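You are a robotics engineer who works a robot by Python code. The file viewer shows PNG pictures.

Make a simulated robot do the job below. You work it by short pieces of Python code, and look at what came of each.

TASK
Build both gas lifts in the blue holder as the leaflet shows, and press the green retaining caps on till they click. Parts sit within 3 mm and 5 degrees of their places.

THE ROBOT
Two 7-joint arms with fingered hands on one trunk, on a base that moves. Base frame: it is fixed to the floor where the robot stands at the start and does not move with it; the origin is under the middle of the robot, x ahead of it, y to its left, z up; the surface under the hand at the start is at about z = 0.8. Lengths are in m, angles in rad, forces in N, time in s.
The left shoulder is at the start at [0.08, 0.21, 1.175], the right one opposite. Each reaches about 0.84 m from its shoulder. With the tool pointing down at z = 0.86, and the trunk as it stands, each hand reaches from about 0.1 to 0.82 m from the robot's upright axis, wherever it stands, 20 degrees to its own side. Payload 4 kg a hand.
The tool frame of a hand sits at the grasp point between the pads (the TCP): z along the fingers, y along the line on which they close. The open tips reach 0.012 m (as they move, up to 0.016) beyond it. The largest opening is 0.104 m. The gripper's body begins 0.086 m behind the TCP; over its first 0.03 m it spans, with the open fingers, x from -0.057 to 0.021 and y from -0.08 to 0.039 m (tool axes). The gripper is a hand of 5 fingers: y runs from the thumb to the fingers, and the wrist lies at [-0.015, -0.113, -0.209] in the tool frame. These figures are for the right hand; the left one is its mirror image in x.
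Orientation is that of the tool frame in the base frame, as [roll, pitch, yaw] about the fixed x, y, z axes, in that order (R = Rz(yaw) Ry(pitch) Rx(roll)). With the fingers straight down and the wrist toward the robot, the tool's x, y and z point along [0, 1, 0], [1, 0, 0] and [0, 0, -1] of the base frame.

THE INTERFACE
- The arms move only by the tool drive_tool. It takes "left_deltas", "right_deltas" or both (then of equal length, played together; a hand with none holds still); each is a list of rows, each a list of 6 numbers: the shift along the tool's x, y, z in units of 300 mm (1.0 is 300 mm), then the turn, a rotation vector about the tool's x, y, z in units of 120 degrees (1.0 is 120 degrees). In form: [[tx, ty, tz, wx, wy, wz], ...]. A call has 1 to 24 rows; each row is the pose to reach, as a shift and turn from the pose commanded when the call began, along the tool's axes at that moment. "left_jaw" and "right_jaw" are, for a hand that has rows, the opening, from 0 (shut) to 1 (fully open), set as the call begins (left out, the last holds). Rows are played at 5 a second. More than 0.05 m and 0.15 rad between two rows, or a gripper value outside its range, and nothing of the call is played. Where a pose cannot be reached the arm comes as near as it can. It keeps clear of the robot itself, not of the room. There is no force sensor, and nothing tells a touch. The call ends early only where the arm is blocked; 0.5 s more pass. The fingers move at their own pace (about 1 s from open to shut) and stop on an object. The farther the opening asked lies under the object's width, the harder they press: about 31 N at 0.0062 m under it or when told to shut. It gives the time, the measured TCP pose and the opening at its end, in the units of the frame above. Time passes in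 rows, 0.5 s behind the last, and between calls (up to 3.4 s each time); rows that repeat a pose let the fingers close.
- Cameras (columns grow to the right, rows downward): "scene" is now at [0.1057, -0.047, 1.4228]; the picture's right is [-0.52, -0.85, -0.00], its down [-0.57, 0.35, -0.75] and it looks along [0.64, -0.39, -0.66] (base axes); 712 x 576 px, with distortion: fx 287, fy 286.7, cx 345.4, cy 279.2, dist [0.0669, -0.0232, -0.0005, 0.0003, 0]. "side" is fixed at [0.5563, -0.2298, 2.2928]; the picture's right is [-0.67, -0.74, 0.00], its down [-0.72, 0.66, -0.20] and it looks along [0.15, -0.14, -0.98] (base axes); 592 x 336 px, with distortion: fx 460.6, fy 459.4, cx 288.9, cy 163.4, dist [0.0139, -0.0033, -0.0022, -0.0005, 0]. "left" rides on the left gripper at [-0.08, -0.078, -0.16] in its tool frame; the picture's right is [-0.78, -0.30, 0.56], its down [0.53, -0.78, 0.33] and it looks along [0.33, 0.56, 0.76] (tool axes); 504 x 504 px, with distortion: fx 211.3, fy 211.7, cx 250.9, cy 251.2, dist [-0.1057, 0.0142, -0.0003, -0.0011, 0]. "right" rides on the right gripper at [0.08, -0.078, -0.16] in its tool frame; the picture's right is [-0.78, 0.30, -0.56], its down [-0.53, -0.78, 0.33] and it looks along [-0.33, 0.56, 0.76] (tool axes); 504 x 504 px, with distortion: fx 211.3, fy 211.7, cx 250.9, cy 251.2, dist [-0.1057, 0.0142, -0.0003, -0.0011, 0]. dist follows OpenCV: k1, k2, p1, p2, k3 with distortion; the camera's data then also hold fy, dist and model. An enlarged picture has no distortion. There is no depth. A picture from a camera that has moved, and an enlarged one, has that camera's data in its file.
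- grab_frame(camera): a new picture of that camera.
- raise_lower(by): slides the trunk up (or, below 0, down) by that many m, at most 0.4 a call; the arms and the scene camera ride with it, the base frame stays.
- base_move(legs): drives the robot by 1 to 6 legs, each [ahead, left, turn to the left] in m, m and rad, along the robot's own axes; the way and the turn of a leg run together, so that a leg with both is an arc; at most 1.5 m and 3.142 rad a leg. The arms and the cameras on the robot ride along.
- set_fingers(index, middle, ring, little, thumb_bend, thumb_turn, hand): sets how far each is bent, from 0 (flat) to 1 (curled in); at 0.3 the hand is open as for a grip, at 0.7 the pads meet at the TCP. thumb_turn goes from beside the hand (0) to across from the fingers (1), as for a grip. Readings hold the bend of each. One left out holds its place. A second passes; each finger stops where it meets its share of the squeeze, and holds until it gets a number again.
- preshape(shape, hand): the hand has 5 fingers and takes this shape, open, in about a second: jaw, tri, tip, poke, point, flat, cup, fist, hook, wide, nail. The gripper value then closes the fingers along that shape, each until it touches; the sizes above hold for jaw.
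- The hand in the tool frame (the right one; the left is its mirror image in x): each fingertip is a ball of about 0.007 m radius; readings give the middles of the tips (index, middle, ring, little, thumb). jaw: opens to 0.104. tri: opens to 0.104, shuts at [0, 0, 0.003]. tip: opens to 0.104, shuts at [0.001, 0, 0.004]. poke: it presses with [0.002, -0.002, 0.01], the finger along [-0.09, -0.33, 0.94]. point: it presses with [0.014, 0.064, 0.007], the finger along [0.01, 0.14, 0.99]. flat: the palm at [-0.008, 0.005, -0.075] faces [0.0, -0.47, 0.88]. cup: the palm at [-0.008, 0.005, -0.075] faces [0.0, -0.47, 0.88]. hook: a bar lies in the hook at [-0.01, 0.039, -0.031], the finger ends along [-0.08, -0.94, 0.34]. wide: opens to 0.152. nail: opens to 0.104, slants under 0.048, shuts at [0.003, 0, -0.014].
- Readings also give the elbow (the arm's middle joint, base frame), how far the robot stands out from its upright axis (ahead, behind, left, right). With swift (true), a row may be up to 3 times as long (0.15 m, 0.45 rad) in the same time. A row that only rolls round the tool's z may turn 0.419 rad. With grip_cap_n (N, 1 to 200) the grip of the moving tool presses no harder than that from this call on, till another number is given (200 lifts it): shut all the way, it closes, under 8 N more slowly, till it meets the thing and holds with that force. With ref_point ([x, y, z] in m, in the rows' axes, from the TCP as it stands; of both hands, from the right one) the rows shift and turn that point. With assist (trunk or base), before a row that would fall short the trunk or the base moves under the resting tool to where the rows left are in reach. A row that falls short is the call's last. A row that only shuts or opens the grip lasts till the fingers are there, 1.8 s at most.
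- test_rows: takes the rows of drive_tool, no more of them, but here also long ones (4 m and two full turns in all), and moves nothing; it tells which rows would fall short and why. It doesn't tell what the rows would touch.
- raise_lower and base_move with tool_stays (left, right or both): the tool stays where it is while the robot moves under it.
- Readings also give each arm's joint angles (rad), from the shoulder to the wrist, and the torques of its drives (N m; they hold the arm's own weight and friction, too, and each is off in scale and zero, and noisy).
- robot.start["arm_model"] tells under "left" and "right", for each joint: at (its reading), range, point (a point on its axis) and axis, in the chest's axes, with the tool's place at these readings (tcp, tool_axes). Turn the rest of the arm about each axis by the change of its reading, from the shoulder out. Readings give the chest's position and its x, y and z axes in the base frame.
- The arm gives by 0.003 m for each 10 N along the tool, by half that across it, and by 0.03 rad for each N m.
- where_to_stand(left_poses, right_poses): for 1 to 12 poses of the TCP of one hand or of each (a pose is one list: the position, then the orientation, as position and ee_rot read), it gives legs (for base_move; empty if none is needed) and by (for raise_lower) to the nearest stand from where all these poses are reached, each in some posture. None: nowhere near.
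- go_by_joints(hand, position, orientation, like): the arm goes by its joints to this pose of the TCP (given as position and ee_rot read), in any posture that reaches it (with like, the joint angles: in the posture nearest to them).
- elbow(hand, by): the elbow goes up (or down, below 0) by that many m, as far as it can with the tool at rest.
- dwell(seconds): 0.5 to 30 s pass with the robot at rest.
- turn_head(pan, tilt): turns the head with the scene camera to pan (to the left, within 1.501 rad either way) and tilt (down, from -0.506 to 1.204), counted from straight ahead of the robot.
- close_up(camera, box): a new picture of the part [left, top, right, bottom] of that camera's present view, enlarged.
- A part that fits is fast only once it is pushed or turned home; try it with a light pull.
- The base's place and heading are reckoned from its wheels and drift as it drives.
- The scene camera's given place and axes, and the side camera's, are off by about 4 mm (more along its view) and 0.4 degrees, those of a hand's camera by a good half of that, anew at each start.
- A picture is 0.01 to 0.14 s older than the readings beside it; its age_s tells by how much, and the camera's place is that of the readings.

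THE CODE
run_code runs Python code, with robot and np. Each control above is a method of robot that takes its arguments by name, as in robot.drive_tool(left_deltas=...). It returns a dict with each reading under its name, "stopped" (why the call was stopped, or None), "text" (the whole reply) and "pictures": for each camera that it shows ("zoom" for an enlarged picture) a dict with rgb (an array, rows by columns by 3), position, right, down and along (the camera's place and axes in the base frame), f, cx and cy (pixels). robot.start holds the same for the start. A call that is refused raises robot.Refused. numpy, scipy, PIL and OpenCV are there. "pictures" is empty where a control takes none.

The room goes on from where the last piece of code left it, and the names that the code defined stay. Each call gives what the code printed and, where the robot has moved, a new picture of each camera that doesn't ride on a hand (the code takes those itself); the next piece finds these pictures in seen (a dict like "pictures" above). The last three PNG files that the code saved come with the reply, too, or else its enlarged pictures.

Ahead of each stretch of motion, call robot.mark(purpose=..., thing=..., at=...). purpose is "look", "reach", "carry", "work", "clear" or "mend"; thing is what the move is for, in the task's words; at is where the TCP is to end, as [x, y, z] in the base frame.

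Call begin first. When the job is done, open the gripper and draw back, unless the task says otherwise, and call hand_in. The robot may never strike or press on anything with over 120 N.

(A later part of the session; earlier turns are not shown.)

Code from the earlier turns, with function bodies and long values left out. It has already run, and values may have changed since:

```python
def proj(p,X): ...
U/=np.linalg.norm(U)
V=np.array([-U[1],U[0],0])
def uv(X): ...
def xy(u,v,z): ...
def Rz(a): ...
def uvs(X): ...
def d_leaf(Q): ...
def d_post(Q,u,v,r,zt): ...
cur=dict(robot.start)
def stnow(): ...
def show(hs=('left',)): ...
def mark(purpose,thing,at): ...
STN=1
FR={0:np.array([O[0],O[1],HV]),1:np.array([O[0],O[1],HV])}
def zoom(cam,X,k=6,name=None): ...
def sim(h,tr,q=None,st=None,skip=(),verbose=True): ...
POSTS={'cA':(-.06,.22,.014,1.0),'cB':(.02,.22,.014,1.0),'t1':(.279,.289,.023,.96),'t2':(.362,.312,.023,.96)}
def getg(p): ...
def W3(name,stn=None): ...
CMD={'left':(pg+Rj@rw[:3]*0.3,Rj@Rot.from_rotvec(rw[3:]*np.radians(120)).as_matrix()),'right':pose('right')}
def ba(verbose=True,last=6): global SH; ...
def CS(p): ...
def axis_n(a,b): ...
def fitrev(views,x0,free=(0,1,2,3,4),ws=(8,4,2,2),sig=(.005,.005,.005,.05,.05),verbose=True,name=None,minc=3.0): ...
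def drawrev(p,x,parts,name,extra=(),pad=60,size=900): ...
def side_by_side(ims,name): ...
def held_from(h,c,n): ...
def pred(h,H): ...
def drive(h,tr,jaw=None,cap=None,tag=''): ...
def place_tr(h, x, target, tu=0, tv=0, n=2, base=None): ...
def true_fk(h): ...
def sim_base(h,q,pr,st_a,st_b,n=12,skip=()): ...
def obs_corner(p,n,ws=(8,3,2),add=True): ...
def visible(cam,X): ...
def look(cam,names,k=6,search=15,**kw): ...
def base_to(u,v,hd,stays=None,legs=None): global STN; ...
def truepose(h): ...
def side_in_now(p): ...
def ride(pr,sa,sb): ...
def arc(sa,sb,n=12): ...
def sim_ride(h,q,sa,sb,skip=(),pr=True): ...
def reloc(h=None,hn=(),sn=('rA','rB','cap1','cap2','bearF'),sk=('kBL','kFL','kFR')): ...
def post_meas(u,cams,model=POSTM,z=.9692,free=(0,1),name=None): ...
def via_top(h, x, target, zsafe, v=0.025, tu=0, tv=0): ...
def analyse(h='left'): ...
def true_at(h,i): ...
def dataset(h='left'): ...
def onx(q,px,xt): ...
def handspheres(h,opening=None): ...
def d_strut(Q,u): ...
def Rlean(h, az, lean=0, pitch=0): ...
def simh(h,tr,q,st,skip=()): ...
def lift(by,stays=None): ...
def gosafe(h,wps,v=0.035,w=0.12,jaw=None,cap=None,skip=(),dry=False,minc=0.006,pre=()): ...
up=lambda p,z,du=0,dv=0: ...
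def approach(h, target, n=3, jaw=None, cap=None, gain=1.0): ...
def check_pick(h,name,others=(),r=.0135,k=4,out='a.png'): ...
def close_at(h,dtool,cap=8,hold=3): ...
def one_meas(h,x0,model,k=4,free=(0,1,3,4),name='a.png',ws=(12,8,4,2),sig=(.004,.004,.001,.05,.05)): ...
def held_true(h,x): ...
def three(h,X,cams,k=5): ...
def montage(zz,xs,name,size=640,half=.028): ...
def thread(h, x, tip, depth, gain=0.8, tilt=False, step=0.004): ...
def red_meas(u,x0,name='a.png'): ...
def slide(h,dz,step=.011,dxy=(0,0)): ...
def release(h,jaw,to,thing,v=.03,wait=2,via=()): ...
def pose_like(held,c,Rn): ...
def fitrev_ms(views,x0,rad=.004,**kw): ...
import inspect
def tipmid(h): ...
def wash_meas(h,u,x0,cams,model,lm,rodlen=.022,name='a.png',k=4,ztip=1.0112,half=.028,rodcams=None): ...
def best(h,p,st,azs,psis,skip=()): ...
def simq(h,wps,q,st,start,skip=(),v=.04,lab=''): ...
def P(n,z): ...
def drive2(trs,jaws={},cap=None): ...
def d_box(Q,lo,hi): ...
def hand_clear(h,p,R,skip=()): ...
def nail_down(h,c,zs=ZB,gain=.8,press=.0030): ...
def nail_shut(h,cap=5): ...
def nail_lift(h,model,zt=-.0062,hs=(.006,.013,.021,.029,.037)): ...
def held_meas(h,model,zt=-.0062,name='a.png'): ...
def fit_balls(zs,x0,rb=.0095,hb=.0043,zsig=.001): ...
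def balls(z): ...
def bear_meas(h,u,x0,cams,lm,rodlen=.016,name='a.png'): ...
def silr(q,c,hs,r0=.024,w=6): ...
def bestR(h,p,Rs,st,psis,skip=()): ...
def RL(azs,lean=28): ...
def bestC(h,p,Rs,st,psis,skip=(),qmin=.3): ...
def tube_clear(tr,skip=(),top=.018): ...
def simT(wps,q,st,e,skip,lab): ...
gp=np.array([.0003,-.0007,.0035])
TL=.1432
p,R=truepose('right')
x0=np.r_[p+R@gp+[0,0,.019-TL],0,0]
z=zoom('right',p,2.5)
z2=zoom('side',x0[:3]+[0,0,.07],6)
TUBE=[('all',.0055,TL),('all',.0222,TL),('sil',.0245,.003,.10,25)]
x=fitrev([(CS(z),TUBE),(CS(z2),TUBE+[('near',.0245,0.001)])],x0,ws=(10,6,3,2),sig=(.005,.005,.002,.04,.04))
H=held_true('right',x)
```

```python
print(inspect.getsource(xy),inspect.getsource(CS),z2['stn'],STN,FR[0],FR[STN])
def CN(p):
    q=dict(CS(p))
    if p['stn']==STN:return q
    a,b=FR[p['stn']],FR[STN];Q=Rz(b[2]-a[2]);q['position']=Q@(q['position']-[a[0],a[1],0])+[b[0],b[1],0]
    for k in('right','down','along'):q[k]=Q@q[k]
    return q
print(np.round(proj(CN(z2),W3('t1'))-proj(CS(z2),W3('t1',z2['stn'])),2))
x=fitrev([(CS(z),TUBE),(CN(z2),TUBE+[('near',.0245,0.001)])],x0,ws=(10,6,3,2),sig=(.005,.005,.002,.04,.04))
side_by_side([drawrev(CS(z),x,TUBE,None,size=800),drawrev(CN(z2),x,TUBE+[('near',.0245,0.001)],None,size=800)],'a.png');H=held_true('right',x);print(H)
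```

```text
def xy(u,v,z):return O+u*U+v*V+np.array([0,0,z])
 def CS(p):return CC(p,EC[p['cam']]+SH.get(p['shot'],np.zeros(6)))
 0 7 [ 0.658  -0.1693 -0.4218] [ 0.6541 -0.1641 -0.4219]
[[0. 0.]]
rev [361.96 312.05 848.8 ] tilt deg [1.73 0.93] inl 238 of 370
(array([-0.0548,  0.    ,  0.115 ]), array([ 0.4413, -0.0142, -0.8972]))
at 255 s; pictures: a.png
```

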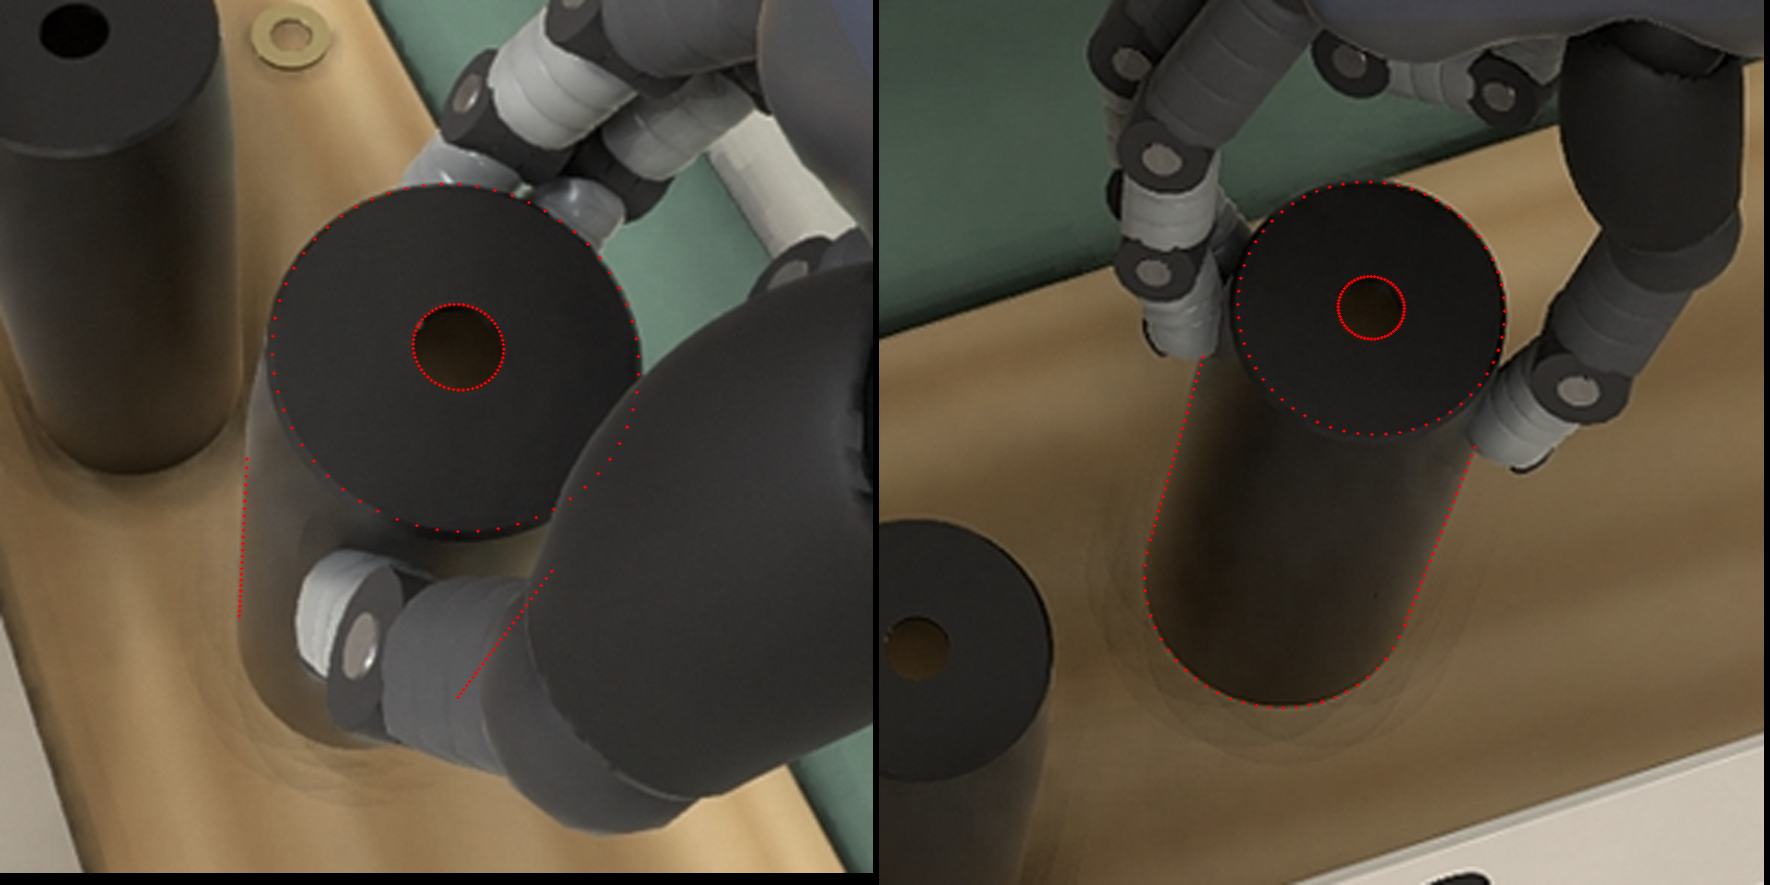

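```python
def tubepose(H,u,v,z,az,ln):return pose_like(H,xy(u,v,z),Rlean('right',az,ln))
def tube_clear2(tr,H,skip=()):
    D={}
    for p,R in tr:
        b=p+R@H[0];n=R@H[1];t=np.radians(np.arange(0,360,30));Q=uvs(np.concatenate([b+n*h_+.0247*np.c_[np.cos(t),np.sin(t),0*t] for h_ in np.linspace(0,TL,8)]))
        d={'leaf':d_leaf(Q).min(),'strut':min(d_strut(Q,u).min() for u in(.157,.41))}
        for k,o in POSTS.items():
            if k not in skip:d[k]=d_post(Q,*o).min()
        for k in d:D[k]=min(D.get(k,9),d[k])
    print('  tube',{k:round(v*1000) for k,v in D.items() if v<.06})
wps=[tubepose(H,.362,.312,.99,46,28),tubepose(H,.33,.275,1.105,48,28),tubepose(H,.2,.14,1.11,54,28),tubepose(H,.04,.022,1.06,58,28),tubepose(H,0,0,1.026,58,28)]
tr=gosafe('right',wps,v=.036,dry=True,skip=('t2',));tube_clear2(tr,H,('t2',));q=sim('right',tr,verbose=False)
simq('right',[tubepose(H,0,0,.857,58,28)],q,stnow(),tr[-1],('A',))
```

```text
rows 22 err 0.0000 lim 0.36 psi 37 q [ 0.4   0.91 -0.85  1.36  0.74 -1.21  0.64] {'leaf': 0.059, 'wall': 0.068, 't1': 0.055}
      hand {}
  tube {'leaf': 26, 't1': 38, 'A': 24}
    rows 6 err 0.000 lim j5 0.85 psi 35 {'B': 38, 'hB': 38}
at 255 s; pictures: none, as the robot has not moved
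```

```python
drive('right',tr);show(('right',));print(cur['right_fingertips'])
del POSTS['t2']
TSIDE=[('sil',.0246,.003,.10,25),('near',.0243,.0005)]
def tube_meas(x0,lm=True,name='a.png',extra=[]):
    if lm:
        look('left',['cap1','cap2','kFL','kFR'],search=8);look('scene',['cap1','cap2','kFL','kFR'],search=8);look('side',['rA','rB','cap1','cap2'],search=8);look('right',['kFL','kFR','cap1'],search=8);ba(False,last=0)
    n=axis_n(*x0[3:]);mid=x0[:3]+n*.06
    zz=[zoom('left',mid,4.5),zoom('scene',mid,6),zoom('side',mid,6),zoom('right',x0[:3]+n*.12,3)];[getg(z_) for z_ in zz]
    TOP=[('all',.0055,TL),('far',.0222,TL)]
    Ms=[TSIDE+TOP[:1],TSIDE+TOP,TOP+TSIDE[:1],TOP]
    x=fitrev([(CN(z_),m) for z_,m in zip(zz,Ms)],x0,ws=(14,8,4,2,2),sig=(.006,.006,.003,.04,.04))
    top=x[:3]+axis_n(*x[3:])*TL;print('top',np.round(uv(top)*1000,2))
    side_by_side([drawrev(CN(z_),x,m,None,extra,size=480,pad=40) for z_,m in zip(zz,Ms)],name);return x,top,zz
x,top,zz=tube_meas(pred('right',H))
```

```text
meas-cmd mm [ 0.3 -2.1 -1.6] rot mrad [7.  0.2 2.2]
t 260.7 base uv [ 0.4818 -0.3929  1.3999] hd 56.0
right uv [  -0.4    0.2 1151.7] az 58.1 tilt [-13.07 -22.01] w 0.0387 psi 36 elbow [0.4228 0.0257 1.2006] q [0.41, 0.892, -0.846, 1.398, 0.73, -1.216, 0.649]
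[[0.0081, 0.0258, 0.0043], [-0.0087, 0.0265, 0.0034], [-0.0247, -0.0039, -0.0649], [-0.0373, -0.006, -0.0709], [0.0006, -0.0289, 0.003]]
left cap1 off mm [ 0.31 -1.34] d 18.44 inl 0.81 
left cap2 off mm [ 0.31 -1.17] d 18.36 inl 0.87 
left kFL off mm [ 0.08 -1.2 ] 20 20 
left kFR off mm [ 0.44 -1.26] 20 20 
scene cap1 off mm [-0.33  0.17] d 18.51 inl 0.96 
scene cap2 off mm [-0.23  0.15] d 18.24 inl 0.93 
scene kFL off mm [-0.42  0.17] 19 20 
scene kFR off mm [-0.26  0.17] 20 20 
side rA off mm [0.08 0.05] d 29.15 inl 1.00 
side rB off mm [-0.04 -0.01] d 29.17 inl 1.00 
side cap1 off mm [ 0.13 -0.1 ] d 18.31 inl 0.88 
side cap2 off mm [ 0.1  -0.07] d 18.14 inl 0.82 
right kFL off mm [-1.07 -2.12] 20 20 
right kFR off mm [-1.03 -2.33] 20 20 
right cap1 off mm [-1.  -2.1] d 17.90 inl 0.77 
BA n 490 rms px 0.19 frame [ 0.6538 -0.1639 -0.4218] sd [0.4607 0.4742 1.008 ]
  out ('right', 55) kFR [ 0.1231 -1.9502]
  out ('right', 64) kBR [-2.5997 -0.7405]
rev [  -2.3    -6.05 1025.02] tilt deg [0.84 2.4 ] inl 314 of 540
top [  -0.2    -0.06 1168.08]
at 261 s; pictures: scene, side, a.png
```

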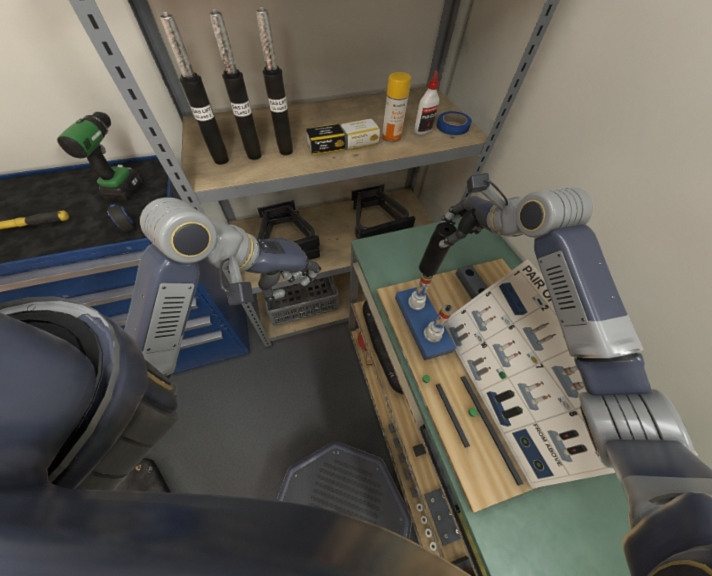

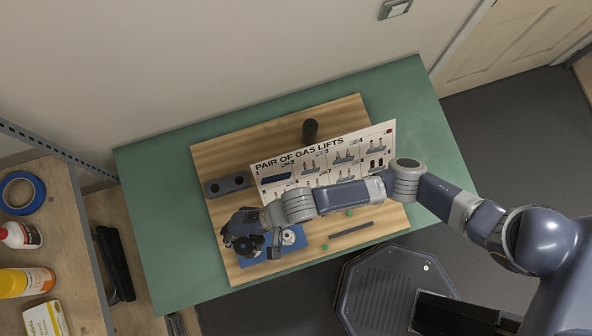

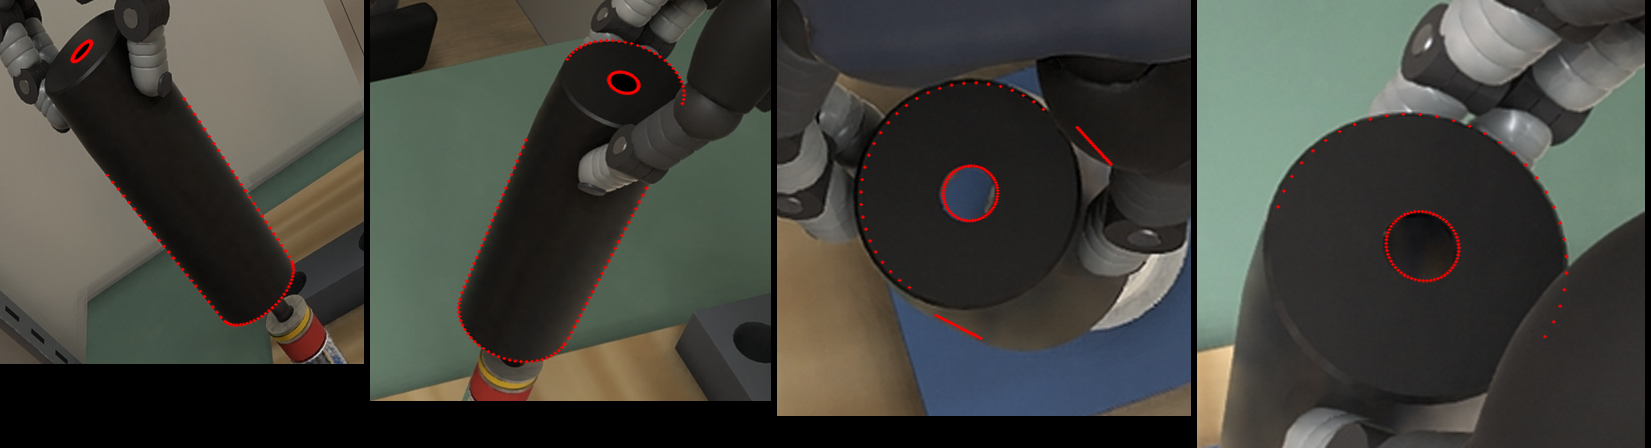

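```python
H=held_from('right',x[:3],axis_n(*x[3:]))
a=place_tr('right',x,xy(-.0002,0,1.018),0,0,1)[0]
tr=[place_tr('right',x,x[:3]+(xy(0,0,1.018)-x[:3])*.6,np.degrees(x[3])*.4,np.degrees(x[4])*.4,1)[0],a]+[(a[0]-[0,0,k],a[1]) for k in(.018,.045,.075,.10,.114,.120)]
sim('right',tr,skip=('A',));drive('right',tr);show(('right',))
x,top,zz=tube_meas(pred('right',H))
BT=[('near',.0215,-.003),('near',.0255,-.034),('sil',.0215,-.03,-.005,10)]
z3=[zoom('left',xy(0,0,.885),6),zoom('scene',xy(0,0,.885),6)];[getg(k) for k in z3]
xb=fitrev([(CN(k),BT[1:]) for k in z3],np.r_[xy(0,0,.889),0,0],free=(0,1),ws=(5,3,2))
montage(z3,[(xb,BT),(x,[('near',.0243,.0005)])],'b.png',size=900,half=.04)
```

```text
rows 8 err 0.0000 lim 0.80 psi 35 q [ 0.4   0.73 -0.93  1.19  0.63 -0.92  0.53] {'B': 0.053}
  meas-cmd mm [-1.1 -1.9 -0.8] rot mrad [1.9 1.  1.3]
t 262.8 base uv [ 0.4819 -0.3926  1.4003] hd 56.0
right uv [  -1.4    1.3 1025.8] az 58.0 tilt [-12.07 -19.76] w 0.0387 psi 35 elbow [ 0.4429 -0.0071  1.1637] q [0.412, 0.707, -0.937, 1.223, 0.62, -0.923, 0.538]
left cap1 off mm [ 0.3  -1.11] d 18.47 inl 0.81 
left cap2 off mm [ 0.32 -0.94] d 18.32 inl 0.88 
left kFL off mm [ 0.15 -0.98] 20 20 
left kFR off mm [ 0.47 -1.1 ] 20 20 
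scene cap1 off mm [-0.27  0.46] d 18.50 inl 0.92 
scene cap2 off mm [-0.16  0.41] d 18.21 inl 0.96 
scene kFL off mm [-0.35  0.48] 18 20 
scene kFR off mm [-0.18  0.45] 20 20 
side rA off mm [0.09 0.04] d 29.16 inl 1.00 
side rB off mm [-0.02 -0.02] d 29.18 inl 1.00 
side cap1 off mm [ 0.06 -0.12] d 18.40 inl 0.82 
side cap2 off mm [ 1.22 -3.27] d 17.31 inl 0.13 REJ
right kFL off mm [ 1.25 -1.43] 20 20 
right kFR off mm [ 0.48 -1.6 ] 16 20 
right cap1 out of view
BA n 503 rms px 0.19 frame [ 0.6536 -0.1639 -0.4217] sd [0.4173 0.4318 0.967 ]
  out ('right', 55) kFR [ 0.1118 -1.96  ]
  out ('right', 64) kBR [-2.5939 -0.7369]
rev [ -1.63  -1.22 897.31] tilt deg [0.35 0.8 ] inl 358 of 540
top [  -0.76    0.78 1040.49]
rev [ -0.64   0.16 889.  ] tilt deg [0. 0.] inl 84 of 100
at 263 s; pictures: scene, side, a.png, b.png
```

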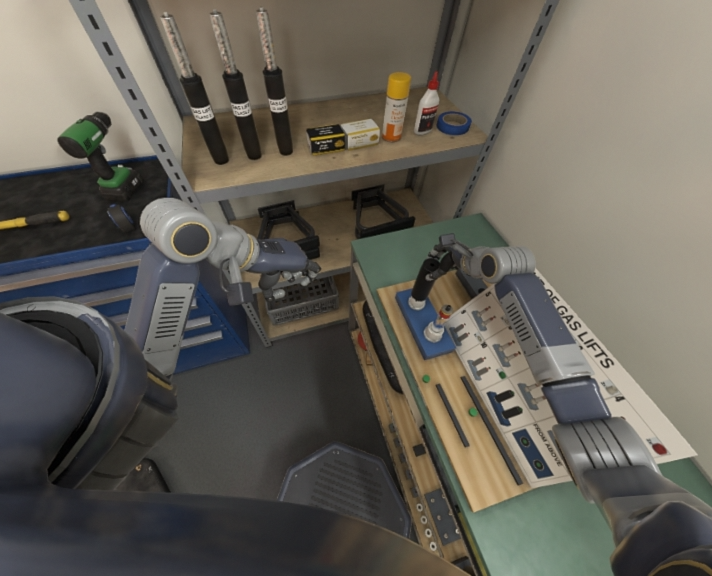

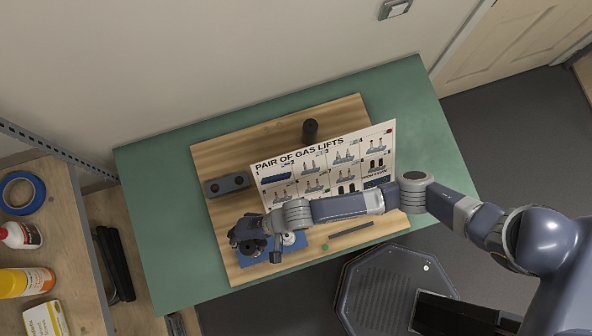

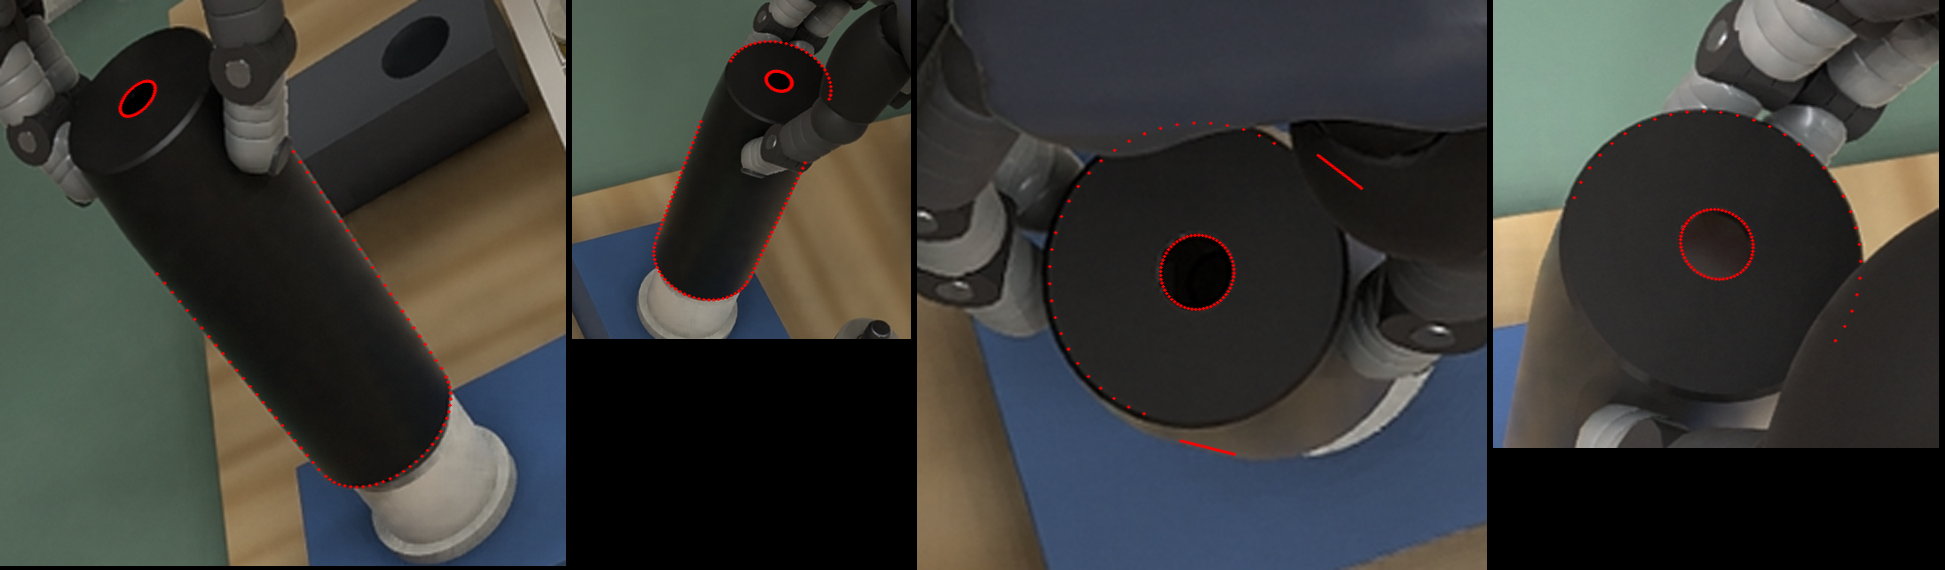

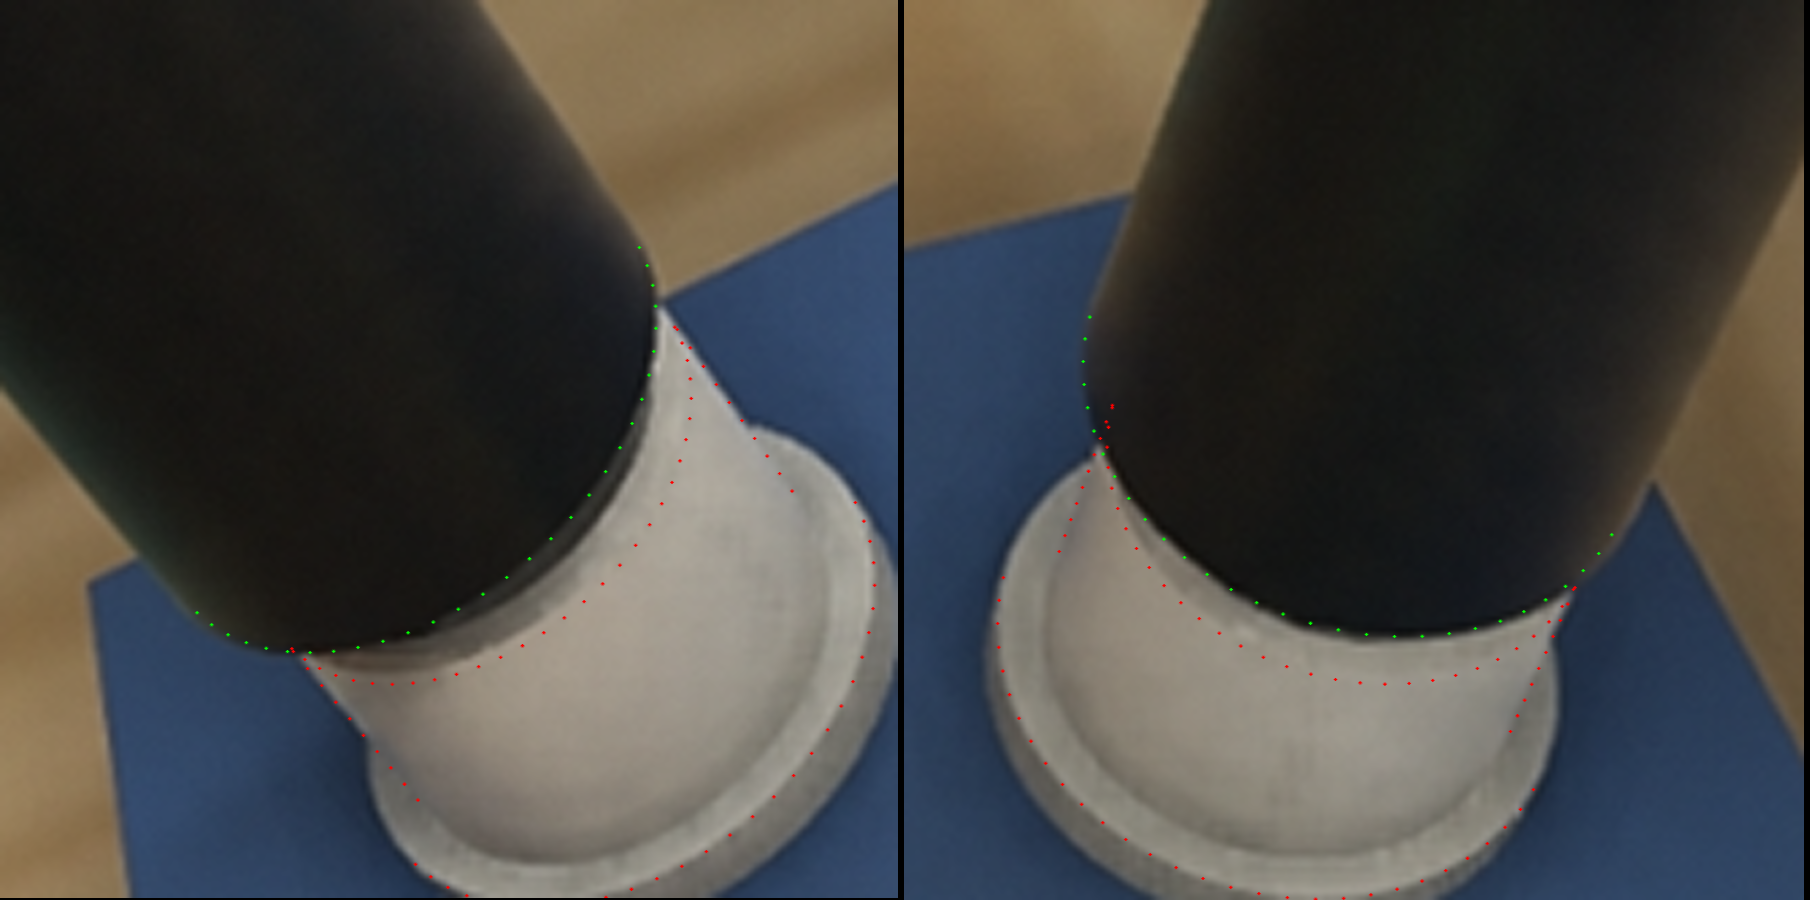

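```python
H=held_from('right',x[:3],axis_n(*x[3:]))
def tube_fix(x,bot,tp,g=.8):
    top=x[:3]+axis_n(*x[3:])*TL;b=x[:3]+g*np.r_[bot[:2]-x[:2],0];t_=top+g*np.r_[tp[:2]-top[:2],0];n=t_-b
    return place_tr('right',x,b,np.degrees(n@U/n[2]),np.degrees(n@V/n[2]),1)[0]
a=tube_fix(x,xb,xy(-.0003,-.0002,1))
drive('right',[(a[0]-[0,0,k],a[1]) for k in(.002,.005,.008,.012,.016)]);show(('right',))
x,top,zz=tube_meas(pred('right',H))
z3=[zoom('left',xy(0,0,.875),6),zoom('scene',xy(0,0,.875),6)];[getg(k) for k in z3]
montage(z3,[(xb,BT),(x,[('near',.0243,.0005)])],'b.png',size=700,half=.04)
```

```text
meas-cmd mm [-1.3 -2.  -1.5] rot mrad [1.3 5.  1.9]
t 264.2 base uv [ 0.4818 -0.3925  1.4003] hd 56.0
right uv [  -1.2    0.8 1009.1] az 58.1 tilt [-11.8  -19.25] w 0.0382 psi 35 elbow [ 0.4454 -0.0088  1.1599] q [0.398, 0.689, -0.939, 1.189, 0.604, -0.885, 0.529]
left cap1 off mm [ 0.21 -0.95] d 18.47 inl 0.81 
left cap2 off mm [ 0.25 -0.76] d 18.33 inl 0.88 
left kFL off mm [ 0.05 -0.83] 20 20 
left kFR off mm [ 0.34 -0.63] 20 20 
scene cap1 off mm [-0.29  0.62] d 18.53 inl 0.92 
scene cap2 off mm [-0.15  0.57] d 18.21 inl 0.93 
scene kFL off mm [-0.39  0.63] 18 20 
scene kFR off mm [-0.2   0.61] 20 20 
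side rA off mm [0.08 0.03] d 29.16 inl 1.00 
side rB off mm [-0.02 -0.03] d 29.18 inl 1.00 
side cap1 off mm [ 0.08 -0.1 ] d 18.36 inl 0.81 
side cap2 off mm [0.7  5.02] d 25.76 inl 0.09 REJ
right kFL off mm [ 0.71 -0.36] 20 20 
right kFR off mm [ 1.1  -0.49] 15 20 
right cap1 out of view
BA n 516 rms px 0.19 frame [ 0.6536 -0.1639 -0.4218] sd [0.3913 0.4061 0.9443]
  out ('right', 55) kFR [ 0.1018 -1.9456]
  out ('right', 64) kBR [-2.5848 -0.7377]
rev [ -0.72  -0.49 880.57] tilt deg [-0.3  -0.13] inl 386 of 540
top [  -1.46   -0.81 1023.76]
at 264 s; pictures: scene, side, a.png, b.png
```

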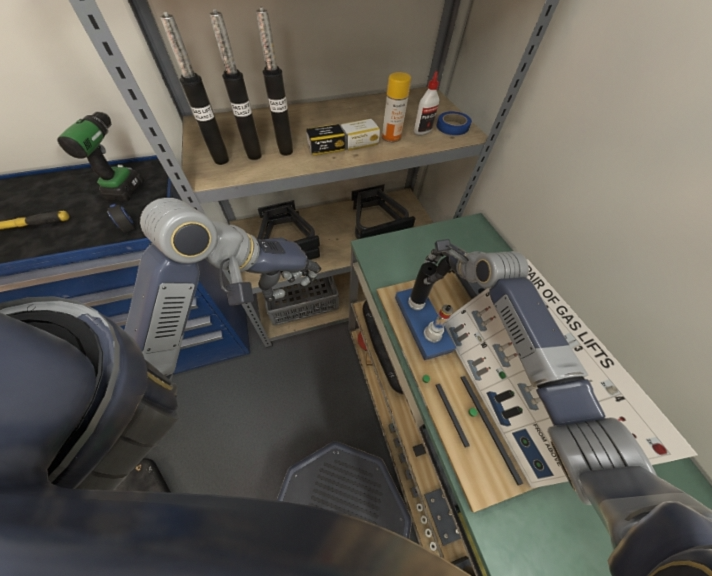

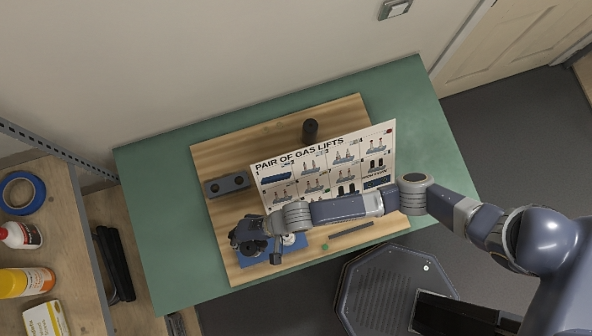

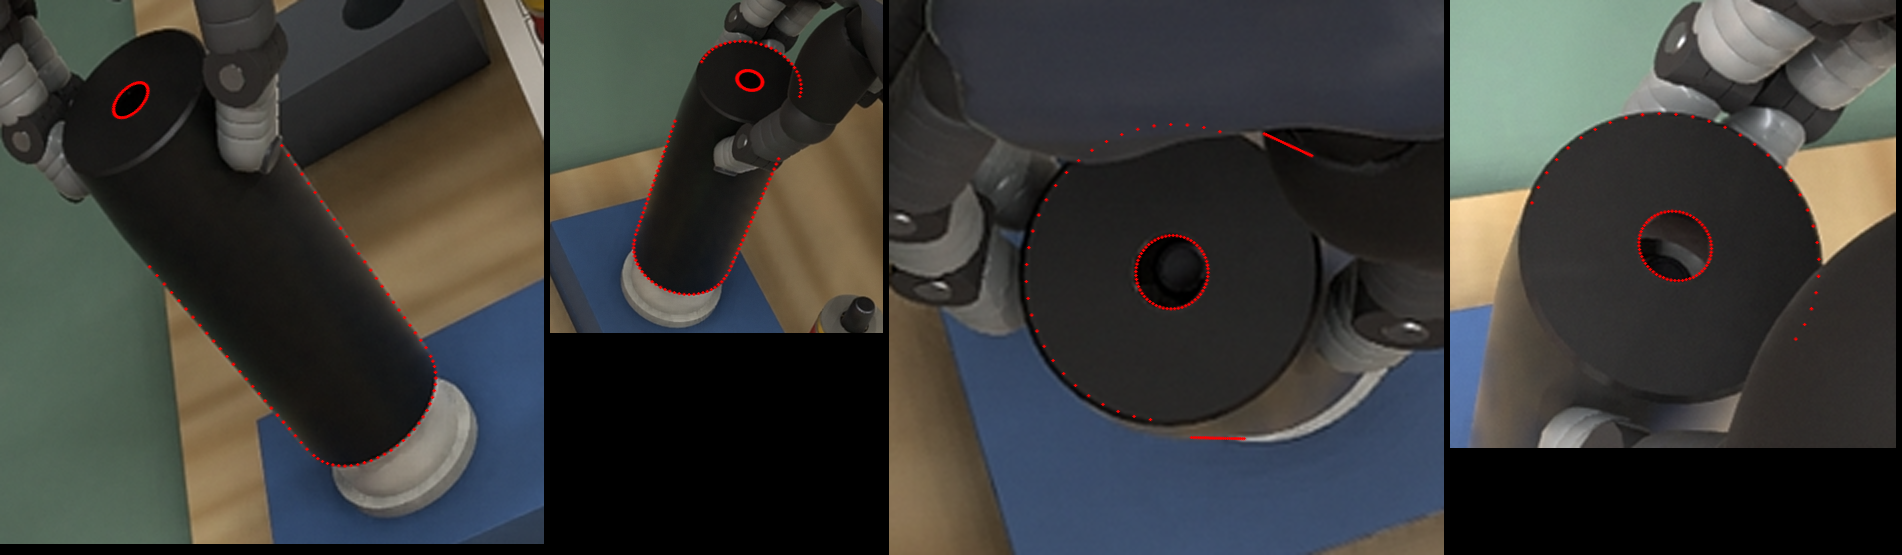

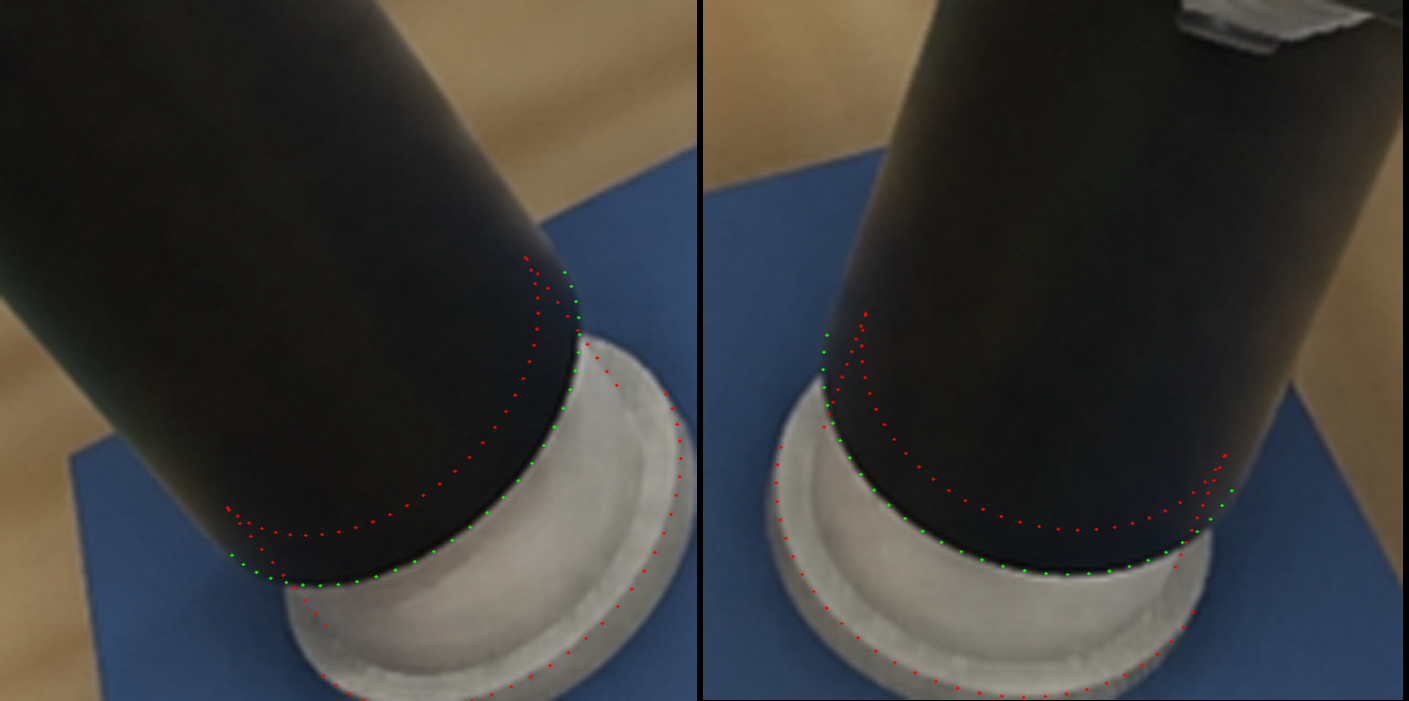

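```python
H=held_from('right',x[:3],axis_n(*x[3:]))
a=tube_fix(x,xb,xy(-.0003,-.0002,1))
drive('right',[(a[0]-[0,0,k],a[1]) for k in(.004,.008,.012,.016,.020,.023)]);show(('right',))
x,top,zz=tube_meas(pred('right',H))
```

```text
meas-cmd mm [-1.1 -2.8 -0.7] rot mrad [1.2 7.  2.3]
t 265.6 base uv [ 0.4817 -0.3925  1.4003] hd 56.0
right uv [ -0.3   0.6 986.9] az 58.1 tilt [-12.07 -19.33] w 0.0382 psi 34 elbow [ 0.4493 -0.016   1.1572] q [0.393, 0.663, -0.941, 1.136, 0.607, -0.82, 0.494]
left cap1 off mm [ 0.18 -0.88] d 18.45 inl 0.80 
left cap2 off mm [ 0.21 -0.68] d 18.33 inl 0.87 
left kFL off mm [-0.  -0.8] 20 20 
left kFR off mm [ 0.29 -0.58] 20 20 
scene cap1 off mm [-0.32  0.66] d 18.52 inl 0.89 
scene cap2 off mm [-0.19  0.61] d 18.22 inl 0.94 
scene kFL off mm [-0.43  0.64] 18 20 
scene kFR off mm [-0.24  0.65] 20 20 
side rA off mm [0.08 0.02] d 29.16 inl 1.00 
side rB off mm [-0.02 -0.03] d 29.19 inl 1.00 
side cap1 off mm [ 0.08 -0.07] d 18.34 inl 0.83 
side cap2 off mm [2.9  7.66] d 37.40 inl 0.10 REJ
right kFL off mm [ 0.79 -0.56] 20 20 
right kFR off mm [-0.2  -0.71] 16 20 
right cap1 out of view
BA n 529 rms px 0.19 frame [ 0.6535 -0.1639 -0.4217] sd [0.3737 0.3885 0.9296]
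  out ('right', 55) kFR [ 0.0971 -1.9579]
  out ('right', 64) kBR [-2.5848 -0.7342]
rev [ -0.81  -0.51 857.99] tilt deg [0.17 0.34] inl 256 of 540
top [  -0.39    0.35 1001.19]
at 266 s; pictures: scene, side, a.png
```

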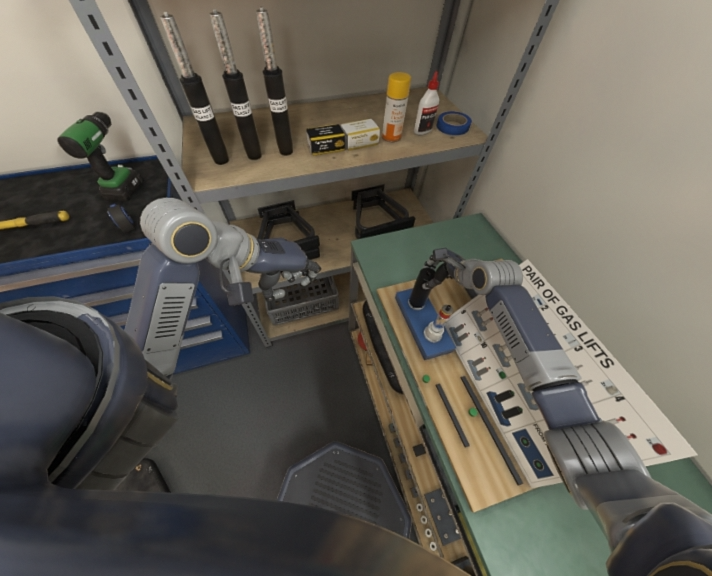

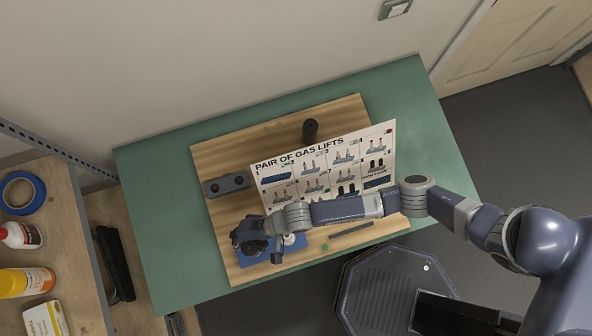

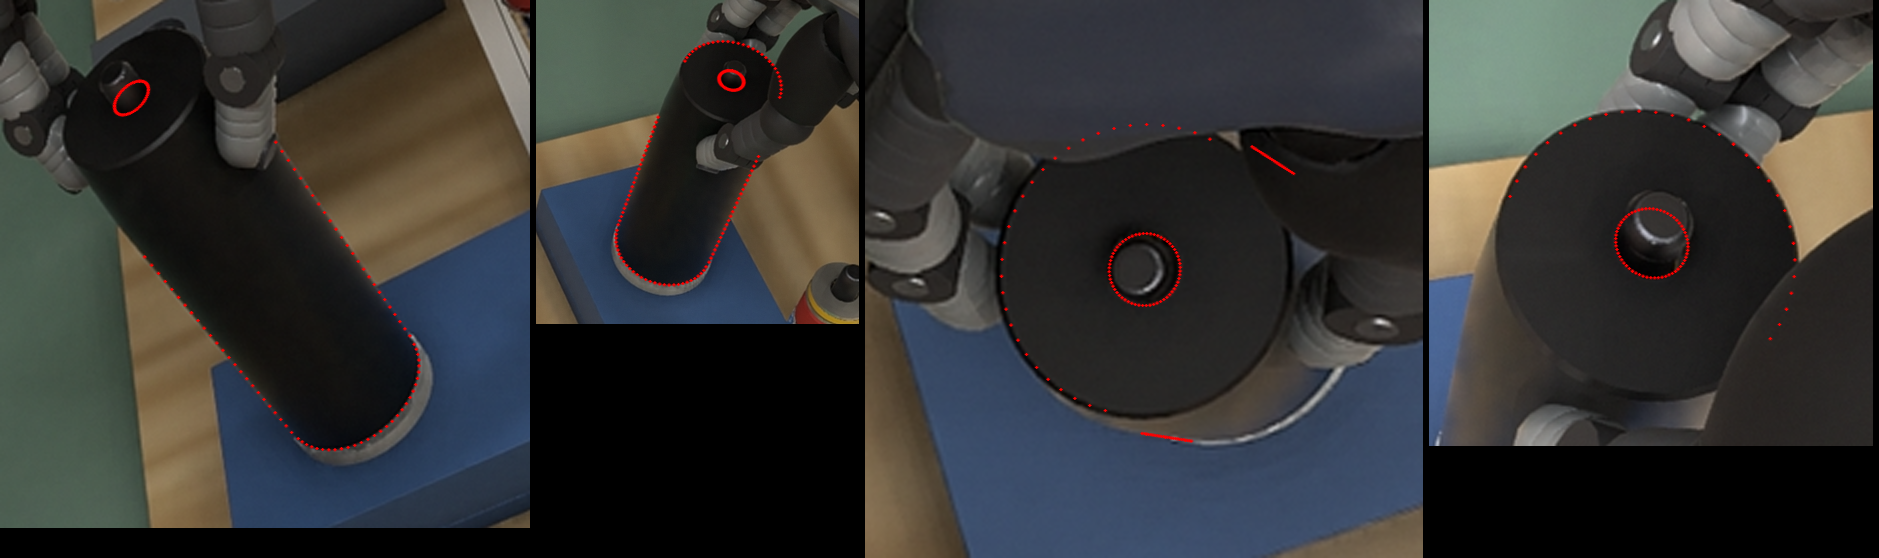

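```python
p0,R0=CMD['right']
release('right',.070/.104,(up(p0,.058,.01,.01),R0),'first black tube',via=[(up(p0,.042),R0)],v=.025,wait=3)
x,top,zz=tube_meas(np.r_[xy(-.0005,0,.8565),0,0])
POSTS['A']=(0,0,.025,1.005)
st=stnow()
for az,ln in((65,20),(60,24),(70,20),(55,26)):
    Rg=Rlean('right',az,ln);c=P('t1',.9405);print(az,ln)
    q,e=simq('right',[(xy(.12,.09,1.125),Rlean('right',(az+58)/2,(ln+23)/2)),(up(c,.195,-.02,-.04),Rg),(up(c,.11),Rg),(up(c,.045),Rg)],np.array(cur['right_joint angles']),st,CMD['right'],('t1',));q,e=simq('right',[(c,Rg)],q,st,e,('t1',));print(q)
```

```text
rows 8 err 0.0000 lim 1.03 psi 35 q [ 0.44  0.72 -0.92  1.26  0.63 -0.98  0.52] {'B': 0.039, 'A': 0.027}
  meas-cmd mm [-2.1 -3.6  1.1] rot mrad [2.1 2.1 2.3]
t 268.7 base uv [ 0.4817 -0.3924  1.4022] hd 56.0
right uv [   8.7    9.8 1046.7] az 58.1 tilt [-12.22 -19.11] w 0.0703 psi 34 elbow [ 0.4515 -0.0024  1.1651] q [0.452, 0.714, -0.93, 1.29, 0.625, -0.986, 0.529]
left cap1 off mm [ 0.26 -0.85] d 18.46 inl 0.83 
left cap2 off mm [ 0.3  -0.65] d 18.33 inl 0.89 
left kFL off mm [ 0.08 -0.74] 20 20 
left kFR off mm [ 0.36 -0.55] 20 20 
scene cap1 off mm [-0.32  0.68] d 18.54 inl 0.91 
scene cap2 off mm [-0.21  0.61] d 18.21 inl 0.96 
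scene kFL off mm [-0.42  0.68] 18 20 
scene kFR off mm [-0.26  0.67] 20 20 
side rA off mm [0.06 0.04] d 29.15 inl 1.00 
side rB off mm [-0.04  0.01] d 29.14 inl 1.00 
side cap1 off mm [ 0.01 -0.08] d 18.42 inl 0.83 
side cap2 off mm [1.77 1.85] d 18.80 inl 0.33 REJ
right kFL off mm [1.9  0.74] 20 20 
right kFR off mm [1.59 0.49] 20 20 
right cap1 off mm [1.67 0.68] d 17.75 inl 0.76 
BA n 543 rms px 0.19 frame [ 0.6535 -0.164  -0.4218] sd [0.361  0.3761 0.9196]
  out ('right', 55) kFR [ 0.088  -1.9573]
  out ('right', 64) kBR [-2.5808 -0.7301]
rev [  0.18  -0.71 855.9 ] tilt deg [-0.13  0.27] inl 272 of 540
top [ -0.15  -0.03 999.1 ]
65 20
    rows 15 err 0.000 lim j5 0.56 psi 33 {'leaf': 41, 'hleaf': 41}
    rows 3 err 0.000 lim j3 0.42 psi 33 {'leaf': 26, 'hleaf': 31}
[ 0.9093  0.897  -0.6683  0.4541  1.2891 -1.1109 -0.9543]
60 24
    rows 15 err 0.000 lim j5 0.57 psi 32 {'leaf': 41, 'hleaf': 41}
    rows 3 err 0.000 lim j3 0.41 psi 32 {'leaf': 20, 'hleaf': 35}
[ 0.9172  0.8845 -0.6359  0.4459  1.3007 -1.1042 -0.8907]
70 20
    rows 15 err 0.000 lim j3 0.51 psi 35 {'leaf': 41, 'hleaf': 41}
    rows 3 err 0.000 lim j3 0.28 psi 35 {'leaf': 34, 'hleaf': 34}
[ 0.8571  0.9657 -0.6585  0.3115  1.3413 -1.1532 -1.0873]
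55 26
    rows 15 err 0.000 lim j5 0.59 psi 30 {'leaf': 41, 'hleaf': 41}
    rows 3 err 0.000 lim j3 0.48 psi 30 {'leaf': 14, 'hleaf': 35}
[ 0.9453  0.8419 -0.625   0.5108  1.2796 -1.0763 -0.7967]
at 269 s; pictures: scene, side, a.png
```

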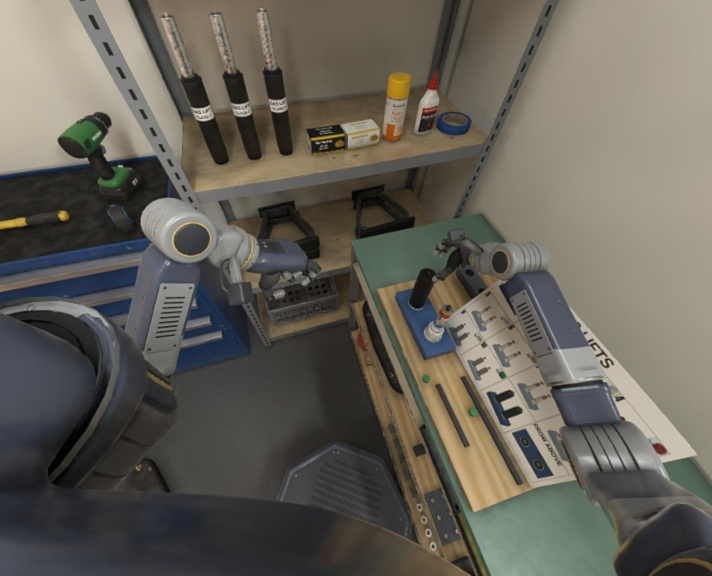

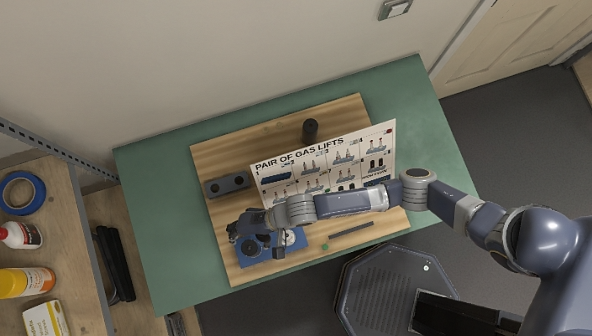

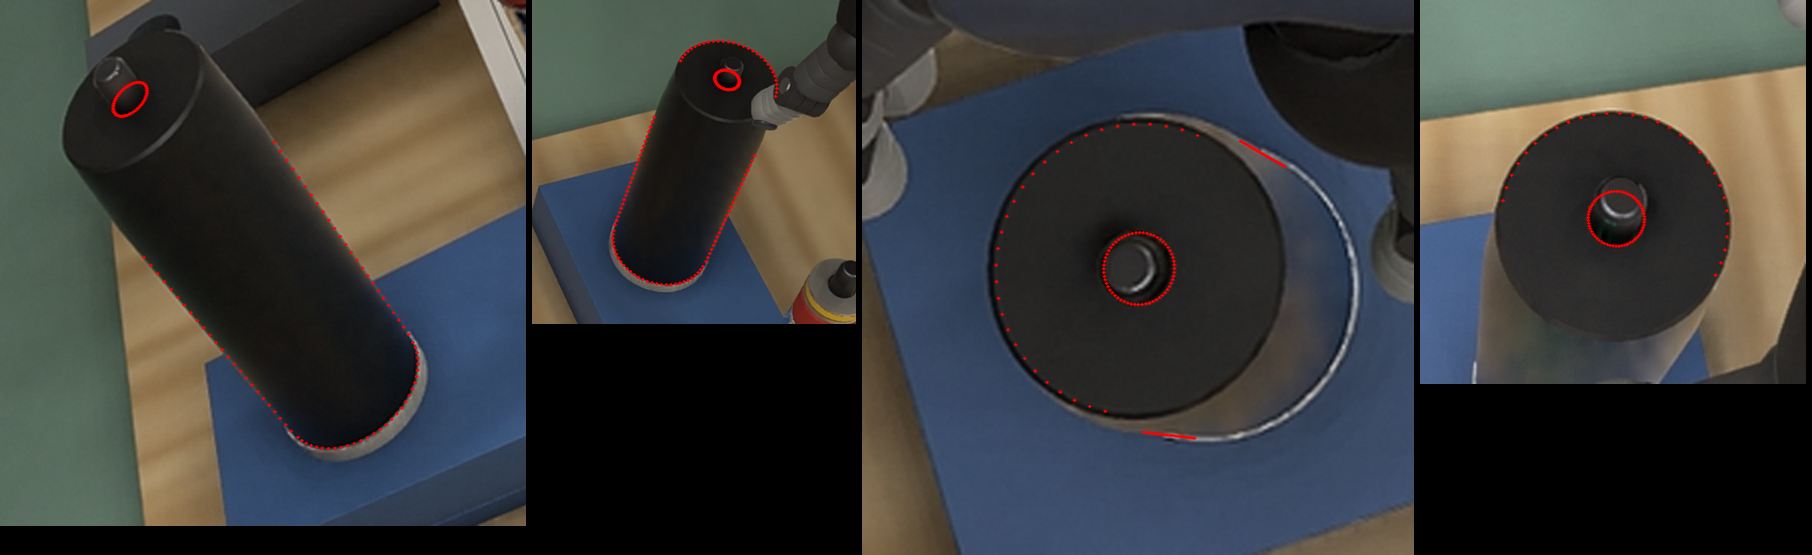

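```python
az,ln=67,20;Rg=Rlean('right',az,ln);c=P('t1',.941)
mark('reach','second black tube',c)
gosafe('right',[(xy(.12,.09,1.125),Rlean('right',62,22)),(up(c,.195,-.02,-.04),Rg),(up(c,.11),Rg),(up(c,.045),Rg)],v=.04,skip=('t1',))
d=check_pick('right','t1',('br2','br1','rB'),r=.0225,k=2.5)
```

```text
rows 15 err 0.0000 lim 0.54 psi 34 q [ 0.96  0.91 -0.7   0.61  1.26 -1.21 -0.85] {'leaf': 0.042, 'wall': 0.079, 'B': 0.054, 'A': 0.05}
      hand {}
  meas-cmd mm [-2.2 -5.  -2.2] rot mrad [ 4.5  0.9 -4.3]
t 272.7 base uv [ 0.4817 -0.3924  1.4003] hd 56.0
right uv [278.2 286.7 983.8] az 66.8 tilt [ -7.94 -18.15] w 0.0703 psi 32 elbow [0.5452 0.046  1.198 ] q [0.981, 0.874, -0.674, 0.67, 1.223, -1.223, -0.827]
right t1 off mm [ 0.71 -0.98] d 11.10 inl 0.71 
right br2 off mm [ 0.79 -1.17] d 11.65 inl 1.00 
right br1 off mm [4.18 3.22] d 11.63 inl 0.28 REJ
right rB off mm [ 0.51 -0.93] d 29.13 inl 1.00 
BA n 546 rms px 0.19 frame [ 0.6535 -0.164  -0.4219] sd [0.3583 0.3715 0.9137]
('right', 123) true-given (tool axes) [-1.5  3.5 -0.1] true cam in read tool [  79.4  -76.4 -159.5] rot [ 0.1  0.5 -0.7]
  out ('right', 55) kFR [ 0.0879 -1.9544]
  out ('right', 64) kBR [-2.5929 -0.7375]
true [278.3 288.1 984.2] part in tool [-13.3  -0.6  24. ] tips [0.0094, 0.0421, 0.004] [-0.0004, -0.0428, 0.0028]
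at 273 s; pictures: scene, side, a.png
```

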